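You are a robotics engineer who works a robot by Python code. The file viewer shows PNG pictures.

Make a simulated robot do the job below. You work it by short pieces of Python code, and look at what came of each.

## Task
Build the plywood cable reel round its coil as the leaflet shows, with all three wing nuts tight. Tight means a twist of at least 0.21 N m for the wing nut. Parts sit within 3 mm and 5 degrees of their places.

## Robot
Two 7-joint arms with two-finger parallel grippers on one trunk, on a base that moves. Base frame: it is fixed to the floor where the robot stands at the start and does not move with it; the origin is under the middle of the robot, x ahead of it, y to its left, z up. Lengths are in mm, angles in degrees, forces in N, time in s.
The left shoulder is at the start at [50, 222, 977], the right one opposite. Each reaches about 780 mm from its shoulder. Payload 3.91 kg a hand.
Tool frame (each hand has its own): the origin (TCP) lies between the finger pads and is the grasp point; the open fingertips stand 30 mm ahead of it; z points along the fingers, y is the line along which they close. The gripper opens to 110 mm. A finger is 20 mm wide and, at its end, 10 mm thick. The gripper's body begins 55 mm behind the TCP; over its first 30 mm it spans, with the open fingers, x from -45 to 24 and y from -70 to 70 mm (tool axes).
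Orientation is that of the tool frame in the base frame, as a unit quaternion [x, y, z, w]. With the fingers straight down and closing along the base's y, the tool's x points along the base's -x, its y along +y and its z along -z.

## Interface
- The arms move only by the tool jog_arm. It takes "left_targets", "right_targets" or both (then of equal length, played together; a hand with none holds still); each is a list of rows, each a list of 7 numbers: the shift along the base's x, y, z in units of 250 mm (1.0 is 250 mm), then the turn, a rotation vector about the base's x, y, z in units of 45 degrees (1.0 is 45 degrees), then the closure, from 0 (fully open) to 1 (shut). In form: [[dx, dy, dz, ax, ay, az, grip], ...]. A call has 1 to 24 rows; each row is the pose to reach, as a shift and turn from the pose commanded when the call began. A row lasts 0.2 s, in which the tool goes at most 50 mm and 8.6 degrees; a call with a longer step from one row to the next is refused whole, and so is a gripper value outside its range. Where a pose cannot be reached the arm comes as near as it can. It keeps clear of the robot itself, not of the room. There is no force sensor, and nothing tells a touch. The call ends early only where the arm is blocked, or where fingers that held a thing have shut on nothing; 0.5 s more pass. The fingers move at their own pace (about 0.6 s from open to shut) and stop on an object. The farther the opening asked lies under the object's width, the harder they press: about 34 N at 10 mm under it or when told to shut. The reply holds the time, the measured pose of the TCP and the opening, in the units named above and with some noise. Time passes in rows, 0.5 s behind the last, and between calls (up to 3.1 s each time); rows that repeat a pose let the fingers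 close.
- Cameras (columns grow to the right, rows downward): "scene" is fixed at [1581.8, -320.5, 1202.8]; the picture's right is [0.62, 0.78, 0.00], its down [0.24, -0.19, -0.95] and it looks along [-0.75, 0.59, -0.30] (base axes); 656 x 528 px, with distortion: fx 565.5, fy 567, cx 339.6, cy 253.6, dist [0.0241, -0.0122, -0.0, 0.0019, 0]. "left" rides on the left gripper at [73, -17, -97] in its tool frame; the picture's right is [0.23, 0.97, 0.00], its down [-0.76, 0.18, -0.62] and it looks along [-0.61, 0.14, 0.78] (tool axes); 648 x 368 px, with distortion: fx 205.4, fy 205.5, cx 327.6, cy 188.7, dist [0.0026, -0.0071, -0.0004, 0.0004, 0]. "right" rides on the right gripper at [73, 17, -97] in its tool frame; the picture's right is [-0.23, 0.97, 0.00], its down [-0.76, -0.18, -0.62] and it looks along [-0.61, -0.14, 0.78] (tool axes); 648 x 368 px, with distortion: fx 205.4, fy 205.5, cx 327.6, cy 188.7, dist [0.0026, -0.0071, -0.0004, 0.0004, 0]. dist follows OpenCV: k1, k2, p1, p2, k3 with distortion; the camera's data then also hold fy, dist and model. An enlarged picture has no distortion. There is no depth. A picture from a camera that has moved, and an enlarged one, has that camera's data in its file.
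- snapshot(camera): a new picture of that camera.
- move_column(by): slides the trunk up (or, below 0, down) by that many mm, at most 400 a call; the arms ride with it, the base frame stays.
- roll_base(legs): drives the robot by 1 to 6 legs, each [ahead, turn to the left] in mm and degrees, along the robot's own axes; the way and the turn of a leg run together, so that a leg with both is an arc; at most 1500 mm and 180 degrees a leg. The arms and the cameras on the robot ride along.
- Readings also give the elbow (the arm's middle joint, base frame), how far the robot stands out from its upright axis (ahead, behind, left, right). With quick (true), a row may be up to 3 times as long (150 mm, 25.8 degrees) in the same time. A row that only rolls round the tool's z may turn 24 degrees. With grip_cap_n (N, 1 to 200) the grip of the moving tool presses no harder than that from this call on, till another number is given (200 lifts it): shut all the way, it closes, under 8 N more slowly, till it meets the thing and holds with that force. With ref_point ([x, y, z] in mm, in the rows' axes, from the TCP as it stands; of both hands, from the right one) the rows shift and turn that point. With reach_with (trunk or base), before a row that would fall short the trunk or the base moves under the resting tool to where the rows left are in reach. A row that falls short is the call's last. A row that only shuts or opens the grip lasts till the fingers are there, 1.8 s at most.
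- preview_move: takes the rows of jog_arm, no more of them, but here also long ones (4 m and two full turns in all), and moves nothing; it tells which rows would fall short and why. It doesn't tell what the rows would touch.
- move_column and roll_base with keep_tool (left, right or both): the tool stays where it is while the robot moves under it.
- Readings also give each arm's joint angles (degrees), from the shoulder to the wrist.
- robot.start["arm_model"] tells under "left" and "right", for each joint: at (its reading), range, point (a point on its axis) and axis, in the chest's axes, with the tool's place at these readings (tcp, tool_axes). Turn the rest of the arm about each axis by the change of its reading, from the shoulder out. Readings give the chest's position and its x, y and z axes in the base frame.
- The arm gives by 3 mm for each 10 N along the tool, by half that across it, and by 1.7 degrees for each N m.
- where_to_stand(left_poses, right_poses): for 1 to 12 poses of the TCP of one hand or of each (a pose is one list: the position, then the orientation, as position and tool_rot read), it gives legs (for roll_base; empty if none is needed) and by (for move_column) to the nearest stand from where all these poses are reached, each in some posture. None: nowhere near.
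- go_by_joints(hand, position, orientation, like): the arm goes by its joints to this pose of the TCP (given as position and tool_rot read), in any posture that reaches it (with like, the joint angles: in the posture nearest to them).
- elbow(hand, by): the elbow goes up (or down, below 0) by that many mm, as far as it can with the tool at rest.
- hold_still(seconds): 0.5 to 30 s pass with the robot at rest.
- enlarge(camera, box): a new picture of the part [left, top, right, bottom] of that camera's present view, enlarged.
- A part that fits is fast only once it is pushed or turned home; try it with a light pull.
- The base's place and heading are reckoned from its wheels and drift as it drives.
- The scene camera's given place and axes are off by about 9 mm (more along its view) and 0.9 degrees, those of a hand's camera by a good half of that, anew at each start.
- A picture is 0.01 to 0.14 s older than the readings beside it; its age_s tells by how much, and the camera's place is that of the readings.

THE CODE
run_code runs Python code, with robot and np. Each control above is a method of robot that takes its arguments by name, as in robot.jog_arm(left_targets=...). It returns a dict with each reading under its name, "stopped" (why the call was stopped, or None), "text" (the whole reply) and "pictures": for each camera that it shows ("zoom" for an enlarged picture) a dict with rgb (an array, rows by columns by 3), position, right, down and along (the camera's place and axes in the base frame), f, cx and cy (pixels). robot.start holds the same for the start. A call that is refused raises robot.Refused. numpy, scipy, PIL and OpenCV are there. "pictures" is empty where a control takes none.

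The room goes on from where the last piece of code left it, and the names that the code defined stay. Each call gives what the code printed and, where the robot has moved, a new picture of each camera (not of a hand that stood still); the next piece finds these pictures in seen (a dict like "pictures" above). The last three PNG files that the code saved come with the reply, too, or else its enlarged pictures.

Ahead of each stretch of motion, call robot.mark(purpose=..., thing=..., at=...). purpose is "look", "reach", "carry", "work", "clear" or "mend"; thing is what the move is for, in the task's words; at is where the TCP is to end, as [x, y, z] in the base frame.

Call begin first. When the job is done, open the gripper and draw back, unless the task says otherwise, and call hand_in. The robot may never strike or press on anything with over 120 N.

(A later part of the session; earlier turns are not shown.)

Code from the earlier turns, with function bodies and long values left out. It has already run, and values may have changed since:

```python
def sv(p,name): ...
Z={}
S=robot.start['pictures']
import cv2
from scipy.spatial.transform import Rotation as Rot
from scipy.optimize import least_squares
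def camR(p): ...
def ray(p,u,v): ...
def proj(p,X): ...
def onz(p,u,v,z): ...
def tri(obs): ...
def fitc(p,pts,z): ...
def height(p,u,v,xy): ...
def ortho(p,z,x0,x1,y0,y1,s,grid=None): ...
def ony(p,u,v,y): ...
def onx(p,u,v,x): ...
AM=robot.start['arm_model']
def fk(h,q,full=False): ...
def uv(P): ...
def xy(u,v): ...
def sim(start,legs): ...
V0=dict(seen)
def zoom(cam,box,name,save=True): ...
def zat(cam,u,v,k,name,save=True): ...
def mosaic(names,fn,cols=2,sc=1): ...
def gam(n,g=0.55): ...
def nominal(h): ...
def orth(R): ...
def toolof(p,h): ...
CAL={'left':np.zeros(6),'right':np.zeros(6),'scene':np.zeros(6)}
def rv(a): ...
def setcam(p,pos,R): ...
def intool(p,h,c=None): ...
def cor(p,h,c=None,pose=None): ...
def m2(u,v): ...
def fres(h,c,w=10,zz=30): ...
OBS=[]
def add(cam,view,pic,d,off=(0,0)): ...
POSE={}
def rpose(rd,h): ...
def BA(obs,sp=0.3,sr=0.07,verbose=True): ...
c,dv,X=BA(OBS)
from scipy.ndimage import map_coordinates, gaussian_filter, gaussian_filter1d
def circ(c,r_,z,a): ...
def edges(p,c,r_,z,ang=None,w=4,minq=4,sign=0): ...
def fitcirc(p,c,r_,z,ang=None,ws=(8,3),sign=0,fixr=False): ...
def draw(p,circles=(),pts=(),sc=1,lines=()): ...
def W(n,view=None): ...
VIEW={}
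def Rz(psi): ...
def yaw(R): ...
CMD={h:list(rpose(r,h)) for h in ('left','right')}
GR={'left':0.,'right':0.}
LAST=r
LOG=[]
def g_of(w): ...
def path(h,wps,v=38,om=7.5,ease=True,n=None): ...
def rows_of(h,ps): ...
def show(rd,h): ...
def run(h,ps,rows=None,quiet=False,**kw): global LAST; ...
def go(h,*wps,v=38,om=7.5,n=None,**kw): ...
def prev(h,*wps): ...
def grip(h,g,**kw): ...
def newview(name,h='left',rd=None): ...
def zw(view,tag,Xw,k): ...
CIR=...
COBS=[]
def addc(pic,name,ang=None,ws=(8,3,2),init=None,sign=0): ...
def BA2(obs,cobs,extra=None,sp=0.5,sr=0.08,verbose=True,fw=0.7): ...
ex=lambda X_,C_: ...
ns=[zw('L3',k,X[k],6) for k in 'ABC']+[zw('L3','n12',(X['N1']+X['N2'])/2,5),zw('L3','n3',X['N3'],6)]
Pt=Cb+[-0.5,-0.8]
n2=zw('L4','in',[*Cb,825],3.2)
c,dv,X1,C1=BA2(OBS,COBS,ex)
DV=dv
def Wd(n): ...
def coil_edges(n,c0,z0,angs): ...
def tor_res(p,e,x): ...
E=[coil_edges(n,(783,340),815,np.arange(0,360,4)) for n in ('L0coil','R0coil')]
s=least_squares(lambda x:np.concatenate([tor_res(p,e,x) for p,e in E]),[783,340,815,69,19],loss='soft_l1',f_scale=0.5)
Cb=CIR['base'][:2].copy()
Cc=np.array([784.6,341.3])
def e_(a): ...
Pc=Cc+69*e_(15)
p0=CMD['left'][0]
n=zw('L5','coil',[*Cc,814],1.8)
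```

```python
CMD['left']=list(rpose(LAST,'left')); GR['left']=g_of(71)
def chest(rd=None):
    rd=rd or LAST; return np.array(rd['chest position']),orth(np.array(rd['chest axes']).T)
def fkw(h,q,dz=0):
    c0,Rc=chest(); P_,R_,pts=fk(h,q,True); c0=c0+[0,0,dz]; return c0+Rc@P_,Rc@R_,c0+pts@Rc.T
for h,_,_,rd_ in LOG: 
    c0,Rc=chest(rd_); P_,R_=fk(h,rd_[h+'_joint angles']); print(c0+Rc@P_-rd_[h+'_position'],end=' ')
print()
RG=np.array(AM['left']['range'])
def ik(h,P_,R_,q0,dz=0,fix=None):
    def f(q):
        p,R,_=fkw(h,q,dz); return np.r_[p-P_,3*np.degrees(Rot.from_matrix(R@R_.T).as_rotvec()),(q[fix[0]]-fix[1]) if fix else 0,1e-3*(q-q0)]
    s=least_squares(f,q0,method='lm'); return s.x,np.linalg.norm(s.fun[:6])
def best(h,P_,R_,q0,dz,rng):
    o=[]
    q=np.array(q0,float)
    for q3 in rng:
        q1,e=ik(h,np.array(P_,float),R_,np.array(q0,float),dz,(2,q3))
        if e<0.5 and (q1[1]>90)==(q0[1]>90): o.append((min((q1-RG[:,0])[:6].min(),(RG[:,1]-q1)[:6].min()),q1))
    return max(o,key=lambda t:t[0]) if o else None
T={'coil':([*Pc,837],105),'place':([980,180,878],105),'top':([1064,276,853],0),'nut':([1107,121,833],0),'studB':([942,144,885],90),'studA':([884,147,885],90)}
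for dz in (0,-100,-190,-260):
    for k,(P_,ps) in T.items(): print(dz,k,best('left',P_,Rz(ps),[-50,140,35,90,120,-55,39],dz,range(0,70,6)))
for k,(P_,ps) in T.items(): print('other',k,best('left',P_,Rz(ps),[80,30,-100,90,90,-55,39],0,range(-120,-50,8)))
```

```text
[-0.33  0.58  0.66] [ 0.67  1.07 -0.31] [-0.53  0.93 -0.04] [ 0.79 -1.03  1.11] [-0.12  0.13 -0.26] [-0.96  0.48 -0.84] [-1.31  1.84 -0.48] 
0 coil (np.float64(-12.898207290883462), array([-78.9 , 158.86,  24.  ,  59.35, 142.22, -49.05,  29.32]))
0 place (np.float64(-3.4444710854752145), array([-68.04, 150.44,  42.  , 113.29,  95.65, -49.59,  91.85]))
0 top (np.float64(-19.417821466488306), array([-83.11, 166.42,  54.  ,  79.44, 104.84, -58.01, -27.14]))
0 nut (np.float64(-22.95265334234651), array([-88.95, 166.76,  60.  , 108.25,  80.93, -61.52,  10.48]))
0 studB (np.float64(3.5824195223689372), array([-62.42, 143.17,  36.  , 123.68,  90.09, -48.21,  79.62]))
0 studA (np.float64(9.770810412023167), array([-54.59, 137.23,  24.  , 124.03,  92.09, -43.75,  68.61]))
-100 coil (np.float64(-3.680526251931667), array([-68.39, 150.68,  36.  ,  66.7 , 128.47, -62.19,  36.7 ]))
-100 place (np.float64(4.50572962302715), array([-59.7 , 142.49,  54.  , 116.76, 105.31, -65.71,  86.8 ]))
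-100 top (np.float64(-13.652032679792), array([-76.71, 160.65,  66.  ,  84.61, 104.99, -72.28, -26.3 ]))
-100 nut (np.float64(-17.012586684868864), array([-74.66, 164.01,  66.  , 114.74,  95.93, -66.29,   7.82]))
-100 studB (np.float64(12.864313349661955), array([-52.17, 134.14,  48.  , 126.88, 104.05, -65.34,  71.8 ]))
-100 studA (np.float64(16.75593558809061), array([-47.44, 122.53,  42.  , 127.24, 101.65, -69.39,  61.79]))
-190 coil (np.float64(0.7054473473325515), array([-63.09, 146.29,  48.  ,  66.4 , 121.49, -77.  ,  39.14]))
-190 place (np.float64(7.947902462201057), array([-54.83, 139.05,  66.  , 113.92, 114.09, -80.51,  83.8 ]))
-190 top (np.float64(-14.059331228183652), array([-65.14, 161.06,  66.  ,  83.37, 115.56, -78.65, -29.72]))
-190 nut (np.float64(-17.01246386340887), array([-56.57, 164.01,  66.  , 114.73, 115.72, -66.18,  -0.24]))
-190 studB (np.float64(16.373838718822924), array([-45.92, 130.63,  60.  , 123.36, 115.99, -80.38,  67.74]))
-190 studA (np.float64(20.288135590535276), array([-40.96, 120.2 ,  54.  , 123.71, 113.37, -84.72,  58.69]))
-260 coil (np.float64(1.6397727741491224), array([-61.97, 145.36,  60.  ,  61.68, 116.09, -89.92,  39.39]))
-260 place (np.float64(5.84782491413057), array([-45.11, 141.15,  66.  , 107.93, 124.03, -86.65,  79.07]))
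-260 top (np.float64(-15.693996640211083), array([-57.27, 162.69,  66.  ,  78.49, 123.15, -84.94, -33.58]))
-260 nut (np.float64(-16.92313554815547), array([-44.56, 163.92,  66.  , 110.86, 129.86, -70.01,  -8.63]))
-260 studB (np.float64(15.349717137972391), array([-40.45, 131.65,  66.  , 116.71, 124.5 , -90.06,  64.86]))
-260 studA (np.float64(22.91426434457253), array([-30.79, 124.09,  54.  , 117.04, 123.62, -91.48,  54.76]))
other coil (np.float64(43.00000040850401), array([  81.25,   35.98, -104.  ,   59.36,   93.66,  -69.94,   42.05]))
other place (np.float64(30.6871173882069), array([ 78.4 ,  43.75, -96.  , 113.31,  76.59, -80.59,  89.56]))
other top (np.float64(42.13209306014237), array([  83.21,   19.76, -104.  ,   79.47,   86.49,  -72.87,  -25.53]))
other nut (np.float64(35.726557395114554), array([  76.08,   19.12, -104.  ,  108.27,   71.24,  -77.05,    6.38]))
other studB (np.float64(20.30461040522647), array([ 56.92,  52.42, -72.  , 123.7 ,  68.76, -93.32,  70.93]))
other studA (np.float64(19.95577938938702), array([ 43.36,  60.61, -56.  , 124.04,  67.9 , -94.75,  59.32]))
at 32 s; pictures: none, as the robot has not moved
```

```python
# leaflet plane
a=onz(Wd('L0coil'),375,714-372,796); b=onz(Wd('L0coil'),2,644-372,796); print(a,b)
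scp=cor(S['scene'],'scene'); print(onz(scp,557,349,796), tri([(scp,447,143),(cor(V0['right'],'right'),539,205)]))
q0=np.array(LAST['left_joint angles'])
HP=np.array([[10,45,30],[-10,45,30],[10,-45,30],[-10,-45,30],[-45,70,-55],[-45,-70,-55],[24,70,-55],[24,-70,-55],[95,-20,-90]])
def sweep(q0,q1):
    o=[]
    for s in np.linspace(0,1,11):
        p,R,pts=fkw('left',q0+(q1-q0)*s); H=p+HP@R.T; o.append(np.r_[p,H[:,2].min(),H[:,1].max(),np.degrees(np.arccos(-R[2,2])),pts[3]])
    return np.array(o)
for P_,q3 in (([*Pc,900],-140),([*Pc,900],-125),([*Pc,900],-104)):
    q1,e=ik('left',np.array(P_),Rz(105),np.array([81,36,-104,59,94,-70,42.]),0,(2,q3)); print(q1,e); print(sweep(q0,q1).round(0))
```

```text
[718.06 451.4  796.  ] [970.61 436.81 796.  ]
[1132.37  437.13  796.  ] (array([ 725.6 ,  600.81, 1061.6 ]), [2.67, 2.67])
[ 105.37   30.24 -140.     65.    123.8   -60.34   37.98] 1.2113110078755179e-05
code29:10: RuntimeWarning: invalid value encountered in arccos
  p,R,pts=fkw('left',q0+(q1-q0)*s); H=p+HP@R.T; o.append(np.r_[p,H[:,2].min(),H[:,1].max(),np.degrees(np.arccos(-R[2,2])),pts[3]])
[[ 861.  318.  910.  880.  372.    0.  750.  100. 1253.]
 [ 696.  316.  975.  942.  381.    9.  694.   38. 1292.]
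 [ 572.  258.  999.  967.  331.   11.  647.  -30. 1295.]
 [ 509.  189.  965.  930.  263.    9.  614.  -87. 1263.]
 [ 512.  146.  894.  856.  220.   11.  596. -116. 1209.]
 [ 569.  144.  820.  779.  219.   20.  594. -112. 1149.]
 [ 659.  174.  772.  729.  253.   28.  608.  -75. 1102.]
 [ 751.  216.  760.  716.  300.   31.  636.  -17. 1084.]
 [ 822.  259.  779.  735.  344.   28.  673.   45. 1100.]
 [ 856.  306.  823.  783.  382.   17.  718.   94. 1149.]
 [ 851.  359.  900.  870.  421.   nan  767.  117. 1223.]]
[  99.07   35.11 -125.     65.    110.67  -66.95   41.77] 6.210653020952707e-06
[[ 861.  318.  910.  880.  372.    0.  750.  100. 1253.]
 [ 702.  319.  977.  943.  383.    9.  696.   41. 1292.]
 [ 579.  267. 1007.  974.  339.   12.  651.  -25. 1297.]
 [ 510.  201.  984.  950.  276.    9.  618.  -81. 1270.]
 [ 500.  155.  921.  885.  231.    8.  598. -114. 1220.]
 [ 542.  148.  850.  810.  224.   14.  593. -115. 1162.]
 [ 619.  174.  797.  756.  254.   22.  603.  -85. 1113.]
 [ 707.  217.  778.  736.  301.   26.  626.  -34. 1088.]
 [ 784.  264.  791.  749.  347.   24.  660.   27. 1094.]
 [ 834.  311.  832.  793.  386.   15.  701.   80. 1133.]
 [ 851.  359.  900.  870.  421.   nan  747.  112. 1196.]]
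[  88.66   38.91 -104.     65.     95.42  -76.13   44.01] 4.480365067695422e-06
[[ 861.  318.  910.  880.  372.    0.  750.  100. 1253.]
 [ 710.  323.  978.  943.  385.   10.  698.   45. 1290.]
 [ 590.  278. 1013.  979.  348.   13.  655.  -18. 1296.]
 [ 515.  215. 1001.  969.  291.   11.  621.  -73. 1273.]
 [ 493.  168.  950.  916.  245.    7.  600. -108. 1228.]
 [ 518.  153.  883.  847.  231.    8.  593. -115. 1173.]
 [ 580.  173.  828.  789.  253.   15.  600.  -94. 1123.]
 [ 660.  214.  801.  761.  297.   19.  619.  -50. 1090.]
 [ 741.  264.  806.  766.  346.   19.  649.    7. 1084.]
 [ 807.  313.  840.  802.  388.   12.  688.   63. 1107.]
 [ 851.  359.  900.  870.  421.   nan  733.  105. 1157.]]
at 32 s; pictures: none, as the robot has not moved
```

```python
ns=[zw('L5','H',X['H0'],3.2),zw('L5','top',X['H0']+[-30,0,0],2)]
mosaic(ns,'m0.png',1,2)
prev('left',([772,135,965],Rz(95)))
robot.mark(purpose='mend',thing='arm posture for the coil',at=[772,135,965])
go('left',([830,260,942],Rz(97)),([772,135,965],Rz(95),g_of(64)),v=34)
q0=np.array(LAST['left_joint angles'])
for P_,q3 in (([846,345,925],-125),([846,345,925],-104),([846,345,925],-90)):
    q1,e=ik('left',np.array(P_),Rz(105),np.array([81,36,-104,59,94,-70,42.]),0,(2,q3)); print(q1,e); print(sweep(q0,q1).round(0))
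```

```text
7 every row is in reach
left t 33.7 stopped None pos [773.6 135.3 965.2] err [1.6 0.3 0.2] rot err [0.   0.   0.43] yaw 95.4 w 65.1 
   q [-17.7, 112.6, 3.4, 124.3, 100.2, -65.6, 45.2] elbow [618.8, -80.7, 1271.3] chest [1109.0, -213.0, 1167.1] {"left joints allow a turn about the tool's z of": [210.0, -140.0]}
[ 103.37   38.84 -125.     71.23  109.51  -69.01   43.97] 8.316340076884203e-06
[[ 773.  136.  965.  935.  187.    0.  620.  -79. 1271.]
 [ 744.  141.  952.  918.  202.    6.  604. -105. 1240.]
 [ 733.  146.  930.  891.  213.   12.  596. -117. 1202.]
 [ 741.  155.  903.  861.  226.   18.  594. -113. 1164.]
 [ 763.  170.  878.  833.  244.   24.  599.  -95. 1130.]
 [ 794.  190.  859.  813.  265.   27.  611.  -64. 1107.]
 [ 827.  212.  848.  802.  289.   28.  628.  -26. 1098.]
 [ 854.  238.  847.  801.  314.   26.  649.   15. 1105.]
 [ 868.  268.  856.  813.  340.   21.  674.   52. 1128.]
 [ 865.  304.  880.  842.  371.   12.  702.   82. 1164.]
 [ 846.  345.  925.  895.  407.   nan  731.   99. 1212.]]
[  92.01   42.77 -104.     71.23   95.55  -78.52   46.17] 8.90430904722323e-06
[[ 773.  136.  965.  935.  187.    0.  620.  -79. 1271.]
 [ 741.  145.  957.  924.  205.    4.  605. -104. 1242.]
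 [ 723.  152.  940.  904.  218.    9.  597. -116. 1207.]
 [ 720.  163.  918.  878.  232.   13.  594. -115. 1171.]
 [ 732.  178.  895.  853.  249.   17.  598. -100. 1138.]
 [ 754.  198.  876.  832.  271.   20.  607.  -75. 1112.]
 [ 782.  222.  864.  820.  296.   21.  621.  -41. 1098.]
 [ 810.  249.  861.  818.  322.   20.  640.   -3. 1096.]
 [ 832.  278.  869.  828.  349.   16.  663.   34. 1108.]
 [ 845.  310.  889.  853.  377.    9.  689.   68. 1134.]
 [ 846.  345.  925.  895.  407.   nan  717.   93. 1170.]]
[ 83.95  43.49 -90.    71.23  87.18 -84.64  46.32] 9.99088138471778e-06
[[ 773.  136.  965.  935.  187.    0.  620.  -79. 1271.]
 [ 740.  147.  960.  927.  206.    3.  605. -102. 1242.]
 [ 718.  156.  946.  911.  221.    7.  597. -115. 1208.]
 [ 711.  167.  926.  888.  235.   11.  594. -114. 1172.]
 [ 717.  182.  905.  864.  252.   14.  597. -102. 1139.]
 [ 735.  202.  886.  844.  274.   16.  606.  -79. 1112.]
 [ 759.  226.  873.  831.  298.   17.  619.  -48. 1094.]
 [ 787.  253.  869.  828.  325.   16.  638.  -12. 1088.]
 [ 813.  282.  876.  837.  352.   13.  660.   26. 1094.]
 [ 833.  313.  894.  858.  380.    8.  686.   61. 1113.]
 [ 846.  345.  925.  895.  407.   nan  714.   90. 1143.]]
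at 34 s; pictures: scene, left, m0.png
```

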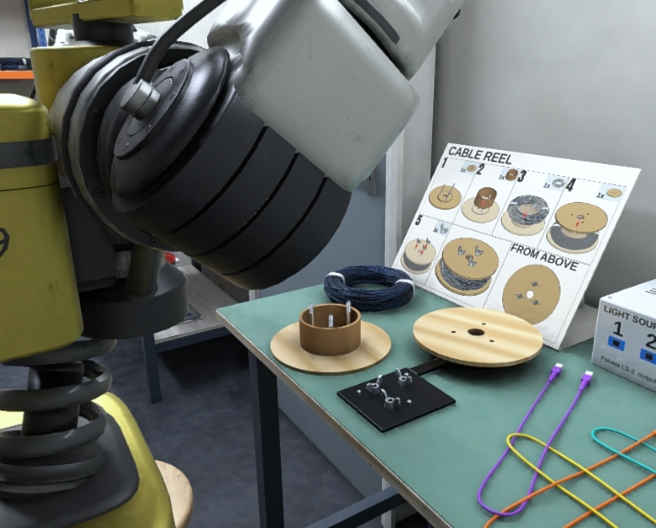

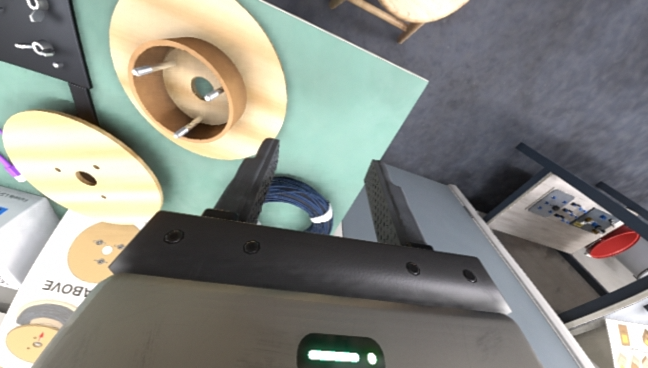

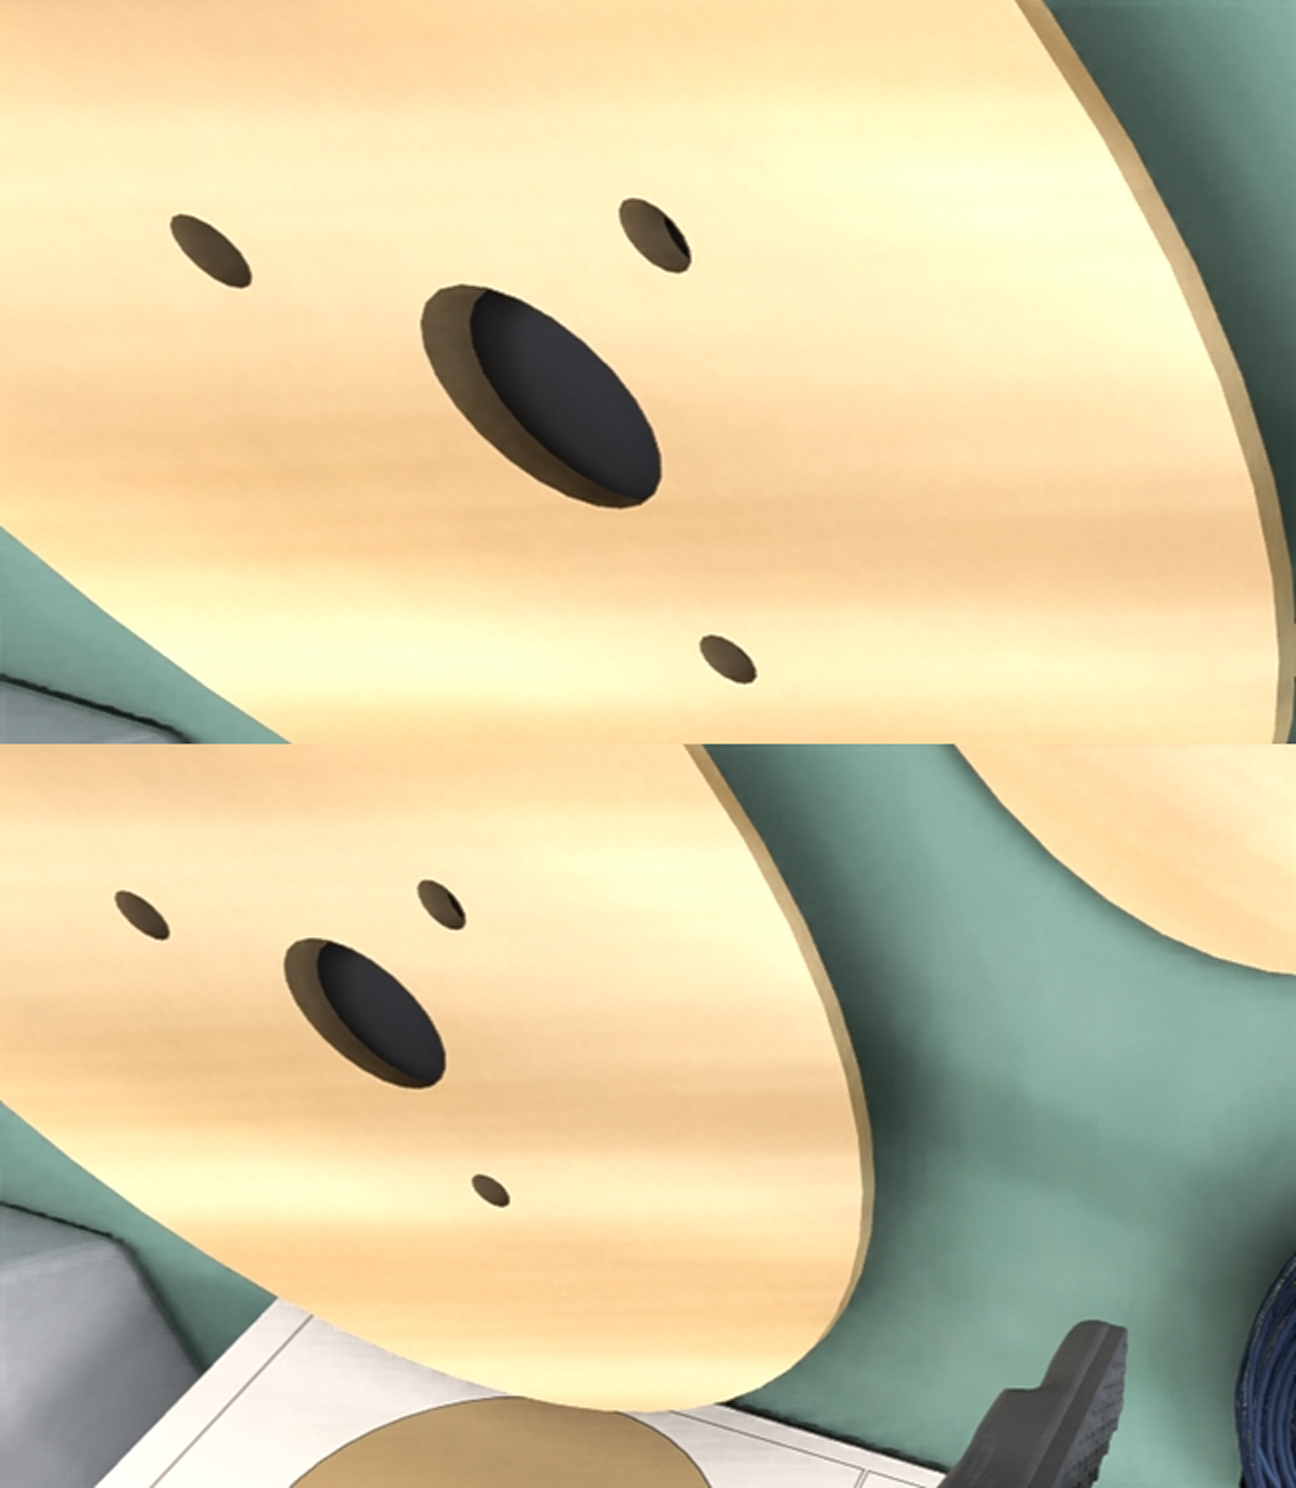

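```python
newview('L6'); ns=[zw('L6','studs',[*Cb,855],3.6),zw('L6','H',X['H0'],6),zw('L6','nuts',(X['N1']+X['N3'])/2,5),zw('L6','base',[*Cb,802],2.1),zw('L6','top',X['H0'],2.8)]
mosaic(ns[:4],'m0.png',2)
for P_,q3 in (([797,205,955],-40),([797,205,955],-55),([810,240,950],-55),([810,240,950],-70)):
    q1,e=ik('left',np.array(P_),Rz(99),np.array([45,60,-52,108,80,-85,45.]),0,(2,q3)); print(q1,e); print(sweep(q0,q1).round(0)[::2])
```

```text
L6 cam-tool (tool axes) [-0.7   2.   -0.05] [-0.1   0.15  0.02]
[  45.71   64.81  -40.    110.33   76.35 -103.68   48.44] 9.025088168110812e-06
[[ 773.  136.  965.  935.  187.    0.  620.  -79. 1271.]
 [ 742.  139.  965.  935.  196.    1.  602. -107. 1230.]
 [ 732.  144.  957.  925.  205.    2.  594. -114. 1183.]
 [ 741.  157.  948.  915.  219.    3.  597. -101. 1137.]
 [ 764.  178.  945.  913.  238.    3.  611.  -69. 1101.]
 [ 797.  205.  955.  925.  260.   nan  633.  -24. 1081.]]
[ 57.18  68.95 -55.   110.33  80.76 -97.52  49.71] 5.876226871395202e-06
[[ 773.  136.  965.  935.  187.    0.  620.  -79. 1271.]
 [ 741.  137.  965.  934.  195.    1.  602. -109. 1235.]
 [ 731.  141.  955.  923.  203.    3.  595. -118. 1190.]
 [ 742.  155.  945.  912.  218.    4.  596. -103. 1149.]
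 [ 767.  177.  943.  910.  238.    4.  607.  -70. 1120.]
 [ 797.  205.  955.  925.  260.   nan  625.  -25. 1110.]]
[ 58.89  61.17 -55.   102.24  77.22 -99.8   47.92] 9.384689783566784e-06
[[ 773.  136.  965.  935.  187.    0.  620.  -79. 1271.]
 [ 735.  143.  963.  931.  202.    2.  601. -110. 1227.]
 [ 725.  153.  949.  916.  216.    4.  594. -114. 1175.]
 [ 739.  174.  935.  901.  237.    6.  600.  -92. 1128.]
 [ 771.  204.  933.  899.  266.    5.  618.  -48. 1099.]
 [ 810.  240.  950.  920.  295.   nan  646.    6. 1095.]]
[ 70.22  63.9  -70.   102.24  82.06 -93.83  49.02] 7.263404591018987e-06
[[ 773.  136.  965.  935.  187.    0.  620.  -79. 1271.]
 [ 734.  141.  961.  929.  201.    3.  601. -113. 1229.]
 [ 727.  150.  945.  911.  214.    6.  594. -117. 1180.]
 [ 745.  172.  931.  895.  237.    8.  599.  -92. 1137.]
 [ 778.  203.  930.  895.  265.    6.  615.  -47. 1116.]
 [ 810.  240.  950.  920.  295.   nan  640.    7. 1123.]]
at 34 s; pictures: m0.png
```

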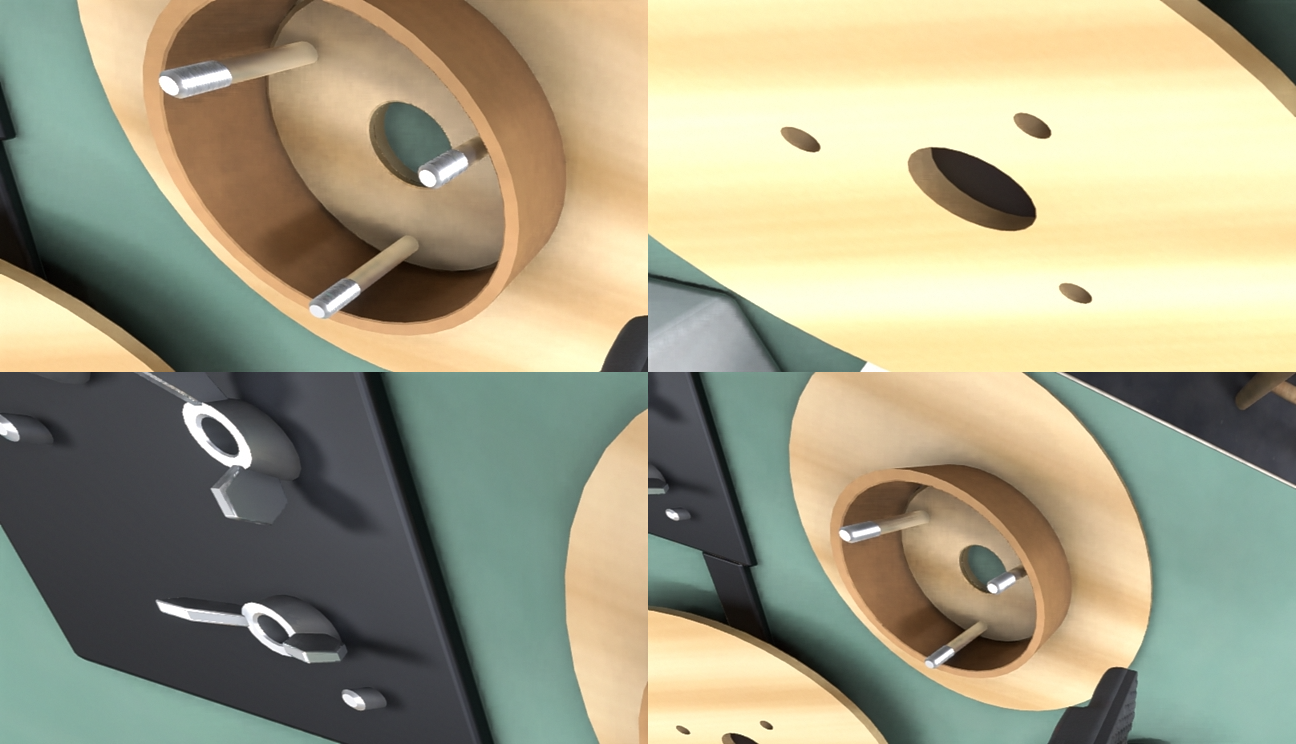

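```python
add('left','L6','L6studs',{'B':(169,86),'A':(428,178),'C':(317.5,311.5)})
add('left','L6','L6nuts',{'N1':(217,434),'N3':(268,629),'P3':(349,700)},(0,372))
def addhole(pic,keys):
    p=W(pic)
    for k in keys:
        r0=12.8 if k=='H0' else 3.6
        # start from the dark blob's centre
        g=np.asarray(p['rgb']).astype(float).mean(2); u,v=proj(p,X[k])[0]
        n,lab,st,cen=cv2.connectedComponentsWithStats((g<175).astype(np.uint8)); i=1+np.argmin(np.linalg.norm(cen[1:]-[u,v],axis=1)+1e3*(st[1:,4]<40))
        c0=onz(p,*cen[i],X[k][2]); c2,r2,n,m=fitcirc(p,c0,r0,X[k][2],ws=(4,2.5),sign=1)
        add('left',VIEW[pic],pic,{k:tuple(proj(p,[*c2,X[k][2]])[0])}); print(pic,k,c2,r2,n,m)
addhole('L5H',['H0','H1','H2','H3']); addhole('L6H',['H0','H1','H2','H3'])
addc('L6base','base',np.r_[np.arange(-50,120,4)],ws=(6,3,2))
CIR['tube2']=np.array([*Cb,846.6,48.08]); addc('L6studs','tube2',np.arange(-60,110,4),ws=(6,3,2))
c,dv,X1,C1=BA2(OBS,COBS,ex,sp=0.6,sr=0.1); CAL.update(c); X.update(X1); CIR.update(C1); DV=dv
E=[coil_edges(n,(784.6,341),814,np.arange(0,360,4)) for n in ('L0coil','R0coil')]+[coil_edges('L5coil',(784.6,341),814,np.arange(235,385,2))]+[(Wd('coil'),E[2][1])]
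s=least_squares(lambda x:np.concatenate([tor_res(p,e,x) for p,e in E]),[783,340,815,69,19],loss='soft_l1',f_scale=0.5); print('coil',s.x)
robot.mark(purpose='reach',thing='coil',at=[float(Pc[0]),float(Pc[1]),837])
tgt=np.array([810,240,950.])
LAST=robot.go_by_joints(hand='left',position=list(tgt),orientation=[float(x) for x in Rot.from_matrix(Rz(99)).as_quat()],like=[59,61,-55,102,77,-100,48])
CMD['left']=[tgt,Rz(99)]; show(LAST,'left')
prev('left',([*Pc,884],Rz(105)),([*Pc,837],),([*Pc,925],),([980,180,925],),([980,180,878],))
```

```text
L5H H0 [1065.87  326.32] 12.91 72 0.03
L5H H1 [1044.77  299.27] 3.66 72 0.02
L5H H2 [1053.23  358.17] 3.66 72 0.02
L5H H3 [1099.63  321.6 ] 3.66 72 0.03
L6H H0 [1067.36  329.33] 12.96 72 0.03
L6H H1 [1046.23  302.1 ] 3.67 72 0.02
L6H H2 [1054.57  361.35] 3.65 72 0.02
L6H H3 [1101.28  324.56] 3.67 72 0.01
L6base base [914.89 163.13] 95.47 40 0.07
L6studs tube2 [915.1 162.4] 48.45 36 0.04
left [ 2.84  1.8  -0.4  -0.02 -0.23  0.21] [0.14 0.2  0.15 0.06 0.06 0.06]
right [ 5.69 -2.77 -6.19 -0.2  -0.23 -0.4 ] [0.21 0.27 0.21 0.08 0.1  0.07]
scene [ 3.29 27.19  6.69 -0.69  0.12  2.84] [1.14 1.07 0.76 0.04 0.04 0.07]
L0 [ 0.41 -0.08 -1.08 -0.02 -0.03  0.02]
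L1 [-0.71  0.    0.71 -0.01 -0.06  0.02]
L3 [ 0.74 -0.94  0.46 -0.01 -0.08 -0.04]
L5 [-0.35  0.49 -0.07  0.    0.02  0.07]
L6 [ 0.17  0.14 -0.73 -0.08  0.09 -0.  ]
R0 [-0.26  0.37  0.71  0.04  0.07 -0.13]
A [883.83 146.63 863.62] [0.3  0.32 0.47]
B [942.5  143.71 863.64] [0.32 0.33 0.47]
C [915.51 196.18 863.65] [0.31 0.36 0.47]
H0 [1064.7   326.67  830.6 ] [0.42 0.51 0.54]
H1 [1043.81  299.8   830.59] [0.4  0.48 0.54]
H2 [1052.01  358.4   830.59] [0.43 0.55 0.54]
H3 [1098.42  322.1   830.52] [0.46 0.54 0.54]
N1 [1068.22  126.07  811.57] [0.4  0.4  0.54]
N2 [1107.08  120.68  811.7 ] [0.44 0.43 0.54]
N3 [1077.45  169.4   811.79] [0.4  0.42 0.54]
P1 [1063.32  104.12  809.58] [0.4  0.4  0.54]
P2 [1120.17  141.25  809.51] [0.44 0.45 0.54]
P3 [1067.39  184.12  809.46] [0.4  0.42 0.54]
base [913.88 162.2  802.71  94.99] [0.31 0.34 0.53 0.13]
top [1064.72  326.66  830.63   95.11] [0.42 0.52 0.54 0.14]
tube2 [1026.56  257.03  641.87   94.14] [0.65 0.5  0.35 0.5 ]
tubeB [749.6  158.63 797.64  43.68] [0.36 0.37 1.08 0.41]
tubeI [749.55 158.56 841.69  43.77] [0.35 0.35 0.51 0.08]
tubeO [749.64 158.67 841.82  48.04] [0.34 0.35 0.5  0.08]
rms 0.47 max 1.74 ('left', 'L1', 'L1nuts', 'P3') cost 62.7
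coil [784.21 340.95 812.82  68.96  19.78]
left t 36.8 stopped None pos [811.3 240.1 949.4] err [ 1.3  0.1 -0.6] rot err [-0.1   0.24  0.08] yaw 99.1 w 65.1 
   q [57.1, 60.1, -52.5, 102.1, 75.9, -101.3, 47.7] elbow [648.7, 9.8, 1089.7] chest [1108.9, -213.1, 1167.3] {}
19 every row is in reach
at 37 s; pictures: scene, left
```

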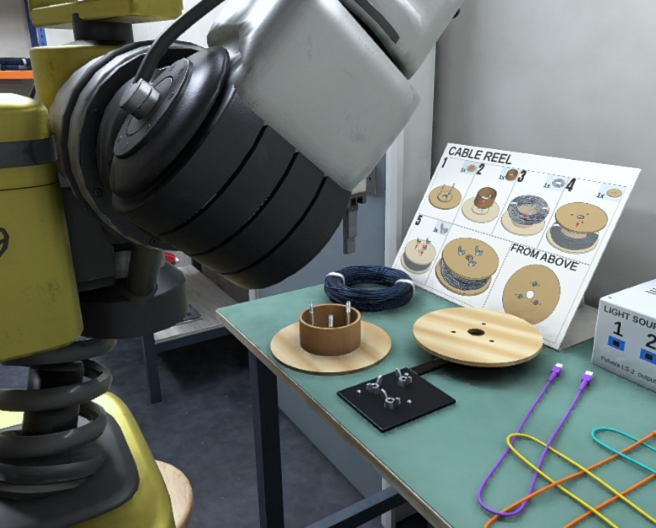

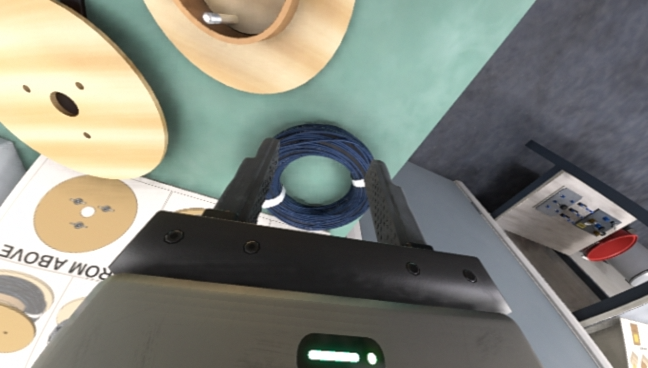

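```python
COBS=[o for o in COBS if o[3]!='tube2']
def run(h,ps,rows=None,quiet=False,**kw):
    global LAST
    rd=robot.jog_arm(**{h+'_targets':rows or rows_of(h,ps)},**kw); LAST=rd
    CMD[h]=[np.array(ps[-1][0]),ps[-1][1]]; GR[h]=ps[-1][2]
    LOG.append((h,CMD[h][0].copy(),CMD[h][1].copy(),{k:v for k,v in rd.items() if k!='pictures'}))
    odd=[k for k in rd if k not in robot.start and 'joints allow' not in k]
    if not quiet or rd['stopped'] or odd: show(rd,h)
    if rd['stopped'] or any('reach' in k for k in odd): raise RuntimeError('stopped or short')
    return rd
Cc=np.array([784.3,341.0]); Pc=Cc+69*e_(15); Cb=CIR['base'][:2].copy()
go('left',([Pc[0]-2,Pc[1]-6,892],Rz(105)),([*Pc,868],),([*Pc,836],),v=22)
newview('L7'); n=zw('L7','coil',[*(Cc+Pc)/2,814],1.5)
zat('scene',385,285,5,'s1',0)
mosaic([n,'s1'],'m.png',2)
```

```text
left t 39.2 stopped None pos [851.  359.4 834.7] err [ 0.05  0.54 -1.3 ] rot err [ 0.02 -0.16 -0.3 ] yaw 104.7 w 65.1 
   q [60.7, 33.6, -60.8, 59.0, 63.5, -87.2, 38.0] elbow [752.0, 85.0, 1048.7] chest [1108.9, -213.1, 1167.3] {"left joints allow a turn about the tool's z of": [210.0, -140.0]}
L7 cam-tool (tool axes) [-0.17  1.16 -2.22] [ 0.06 -0.   -0.15]
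at 39 s; pictures: scene, left, m.png
```

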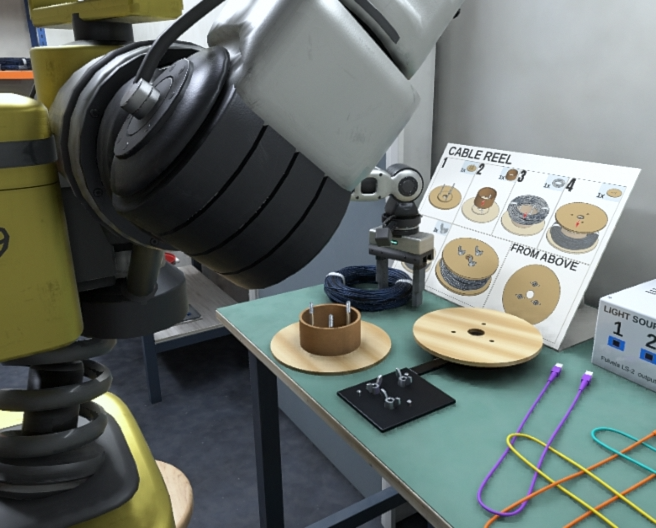

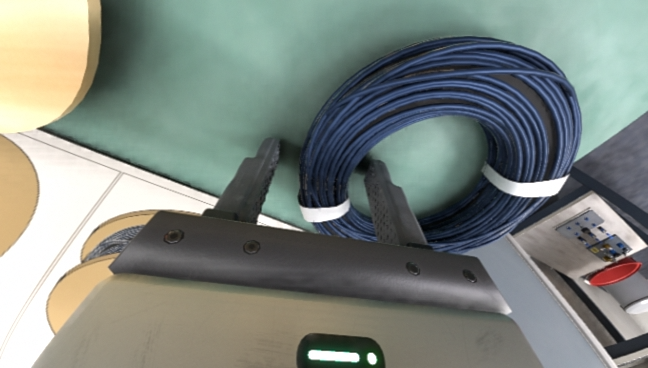

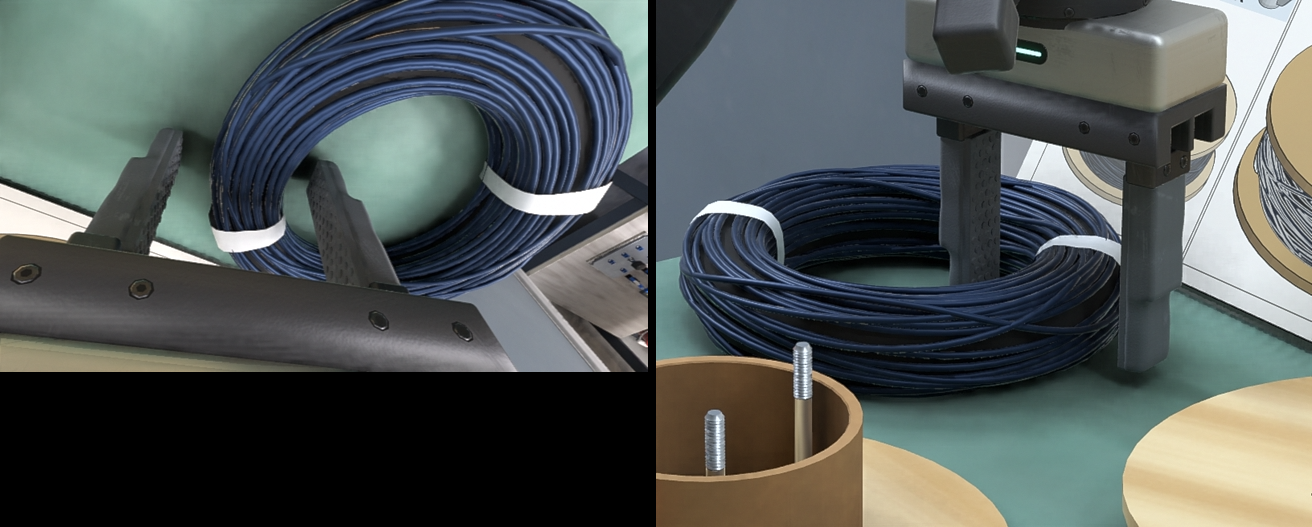

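```python
grip('left',1.0)
newview('L8'); n8=zw('L8','coil',[*(Cc*.7+Pc*.3),814],1.4)
robot.mark(purpose='carry',thing='coil',at=[980,180,878])
go('left',([*Pc,860],),([Pc[0]+4,Pc[1]-6,885],),v=12)
newview('L9'); n9=zw('L9','coil',[*(Cc*.7+Pc*.3+[4,-6]),863],1.4)
zat('scene',360,280,4.5,'s1',0)
mosaic([n8,n9,'s1'],'m.png',2)
```

```text
left t 39.9 stopped None pos [850.8 359.4 834.6] err [-0.15  0.54 -1.4 ] rot err [ 0.02 -0.16 -0.46] yaw 104.5 w 35.5 
   q [60.7, 33.6, -60.8, 59.0, 63.5, -87.2, 37.8] elbow [752.0, 85.0, 1048.7] chest [1108.9, -213.0, 1167.3] {"left joints allow a turn about the tool's z of": [210.0, -140.0]}
L8 cam-tool (tool axes) [-0.15  1.19 -2.14] [-0.   -0.01 -0.15]
left t 41.5 stopped None pos [854.8 353.6 883.9] err [-0.15  0.74 -1.1 ] rot err [ 0.2  -0.3  -0.14] yaw 104.9 w 35.5 
   q [63.2, 36.4, -58.7, 66.3, 64.9, -93.7, 41.5] elbow [742.1, 84.9, 1063.5] chest [1108.7, -212.7, 1167.3] {"left joints allow a turn about the tool's z of": [210.0, -180.0]}
L9 cam-tool (tool axes) [-0.95  1.92 -1.57] [-0.1   0.01 -0.09]
at 41 s; pictures: scene, left, m.png
```

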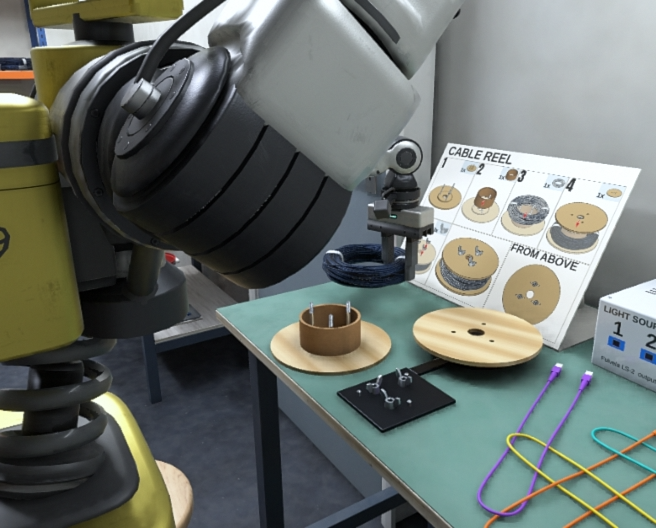

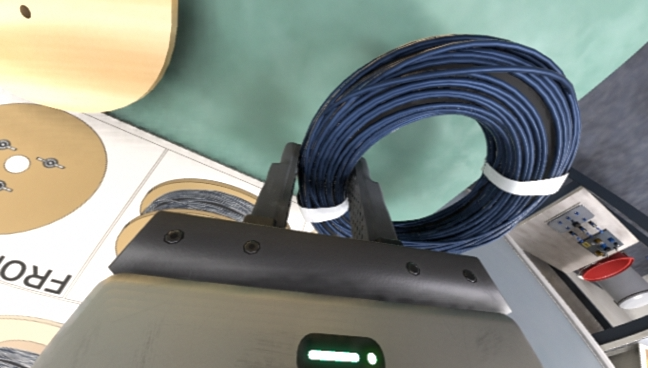

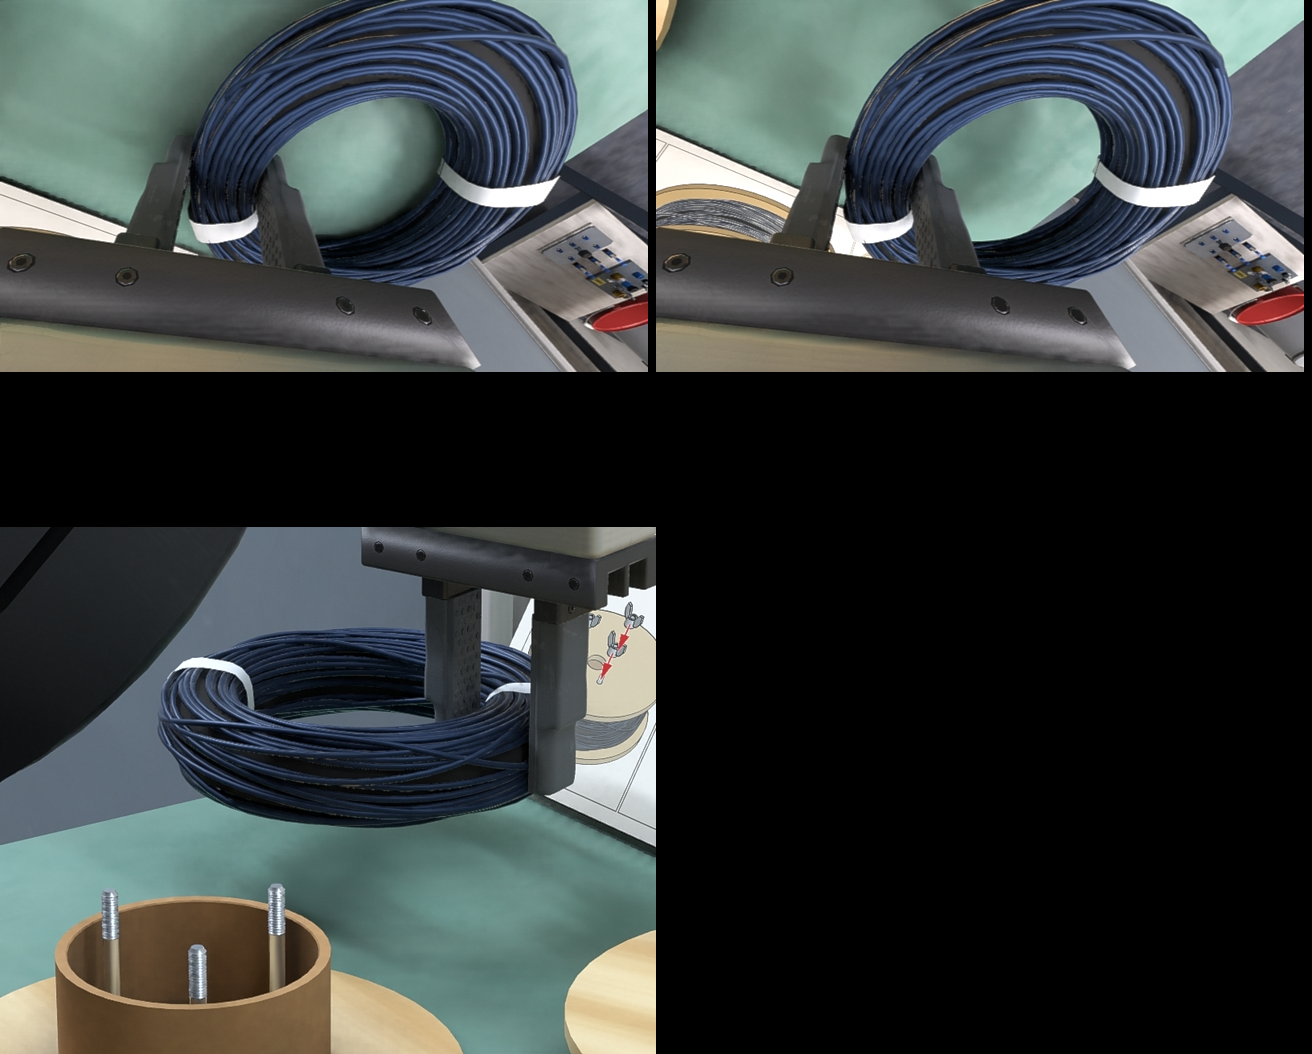

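```python
Pp=Cb+69*e_(15); p0=CMD['left'][0]
go('left',([p0[0]+22,p0[1]-30,916],),([Pp[0]-8,Pp[1]+11,919],),([*Pp,908],),([*Pp,891],),v=18)
newview('L10'); n=zw('L10','coil',[*Cb,855],2.2)
zat('scene',331,320,4.3,'s1',0)
newview('R1','right'); n2=zw('R1','coil',[*Cb,860],4.2)
mosaic([draw(W(n),[(Cb,48,847)]),n2,draw(W('s1'),[(Cb,48,847),(Cb,88,870)])],'m.png',2)
```

```text
left t 45.3 stopped None pos [981.  180.9 889.8] err [ 0.48  0.84 -1.2 ] rot err [ 0.16  0.02 -0.05] yaw 105.0 w 35.5 
   q [54.8, 40.7, -65.2, 113.9, 65.9, -100.2, 83.6] elbow [720.4, 61.7, 1037.1] chest [1108.7, -213.7, 1166.7] {"left joints allow a turn about the tool's z of": [260.0, -90.0]}
L10 cam-tool (tool axes) [-0.6   0.11 -0.1 ] [0.04 0.06 0.03]
R1 cam-tool (tool axes) [ 0.6  -0.02 -0.05] [-0.13 -0.05 -0.04]
at 45 s; pictures: scene, left, m.png
```

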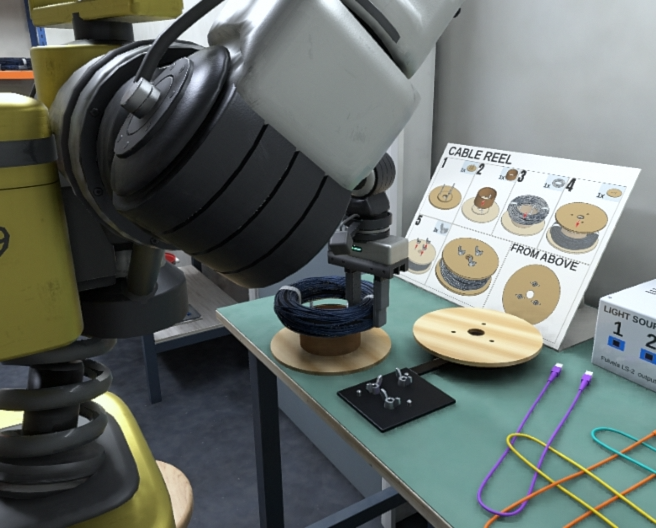

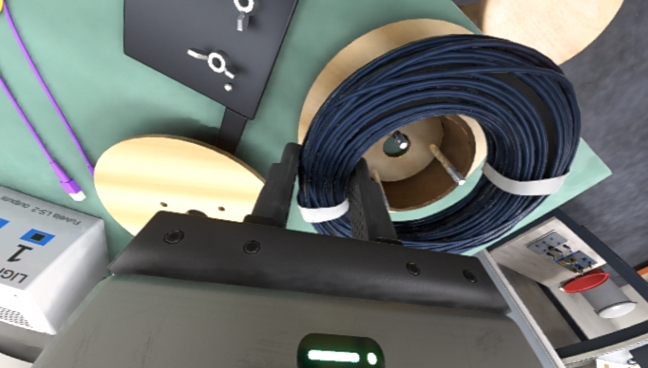

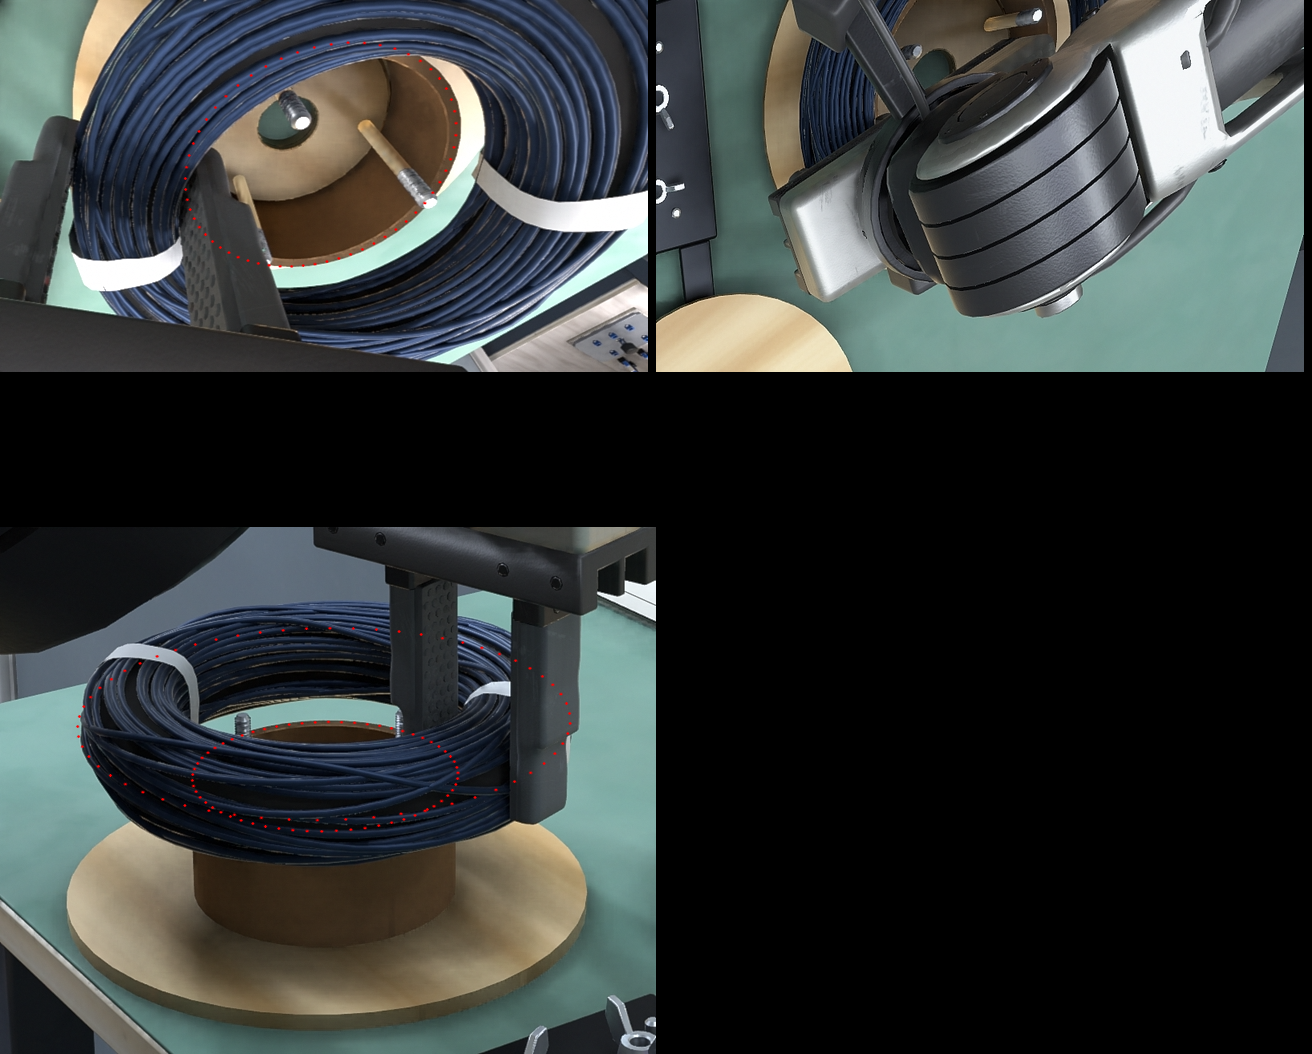

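```python
go('left',([*Pp,879.3],),v=5)
newview('L11'); n=zw('L11','coil',[*Cb,850],2.2)
zat('scene',331,325,4.3,'s1',0)
mosaic([draw(W(n),[(Cb,48,847)]),'s1'],'m.png',2)
```

```text
left t 46.1 stopped None pos [981.8 181.3 881.5] err [1.28 1.24 2.2 ] rot err [ 0.23  0.11 -0.14] yaw 104.9 w 35.5 
   q [53.8, 40.6, -65.9, 113.3, 64.6, -99.2, 83.2] elbow [723.3, 58.1, 1032.7] chest [1108.8, -214.1, 1166.8] {"left joints allow a turn about the tool's z of": [260.0, -100.0]}
L11 cam-tool (tool axes) [0.37 1.62 0.04] [-0.04  0.15 -0.01]
at 46 s; pictures: scene, left, m.png
```

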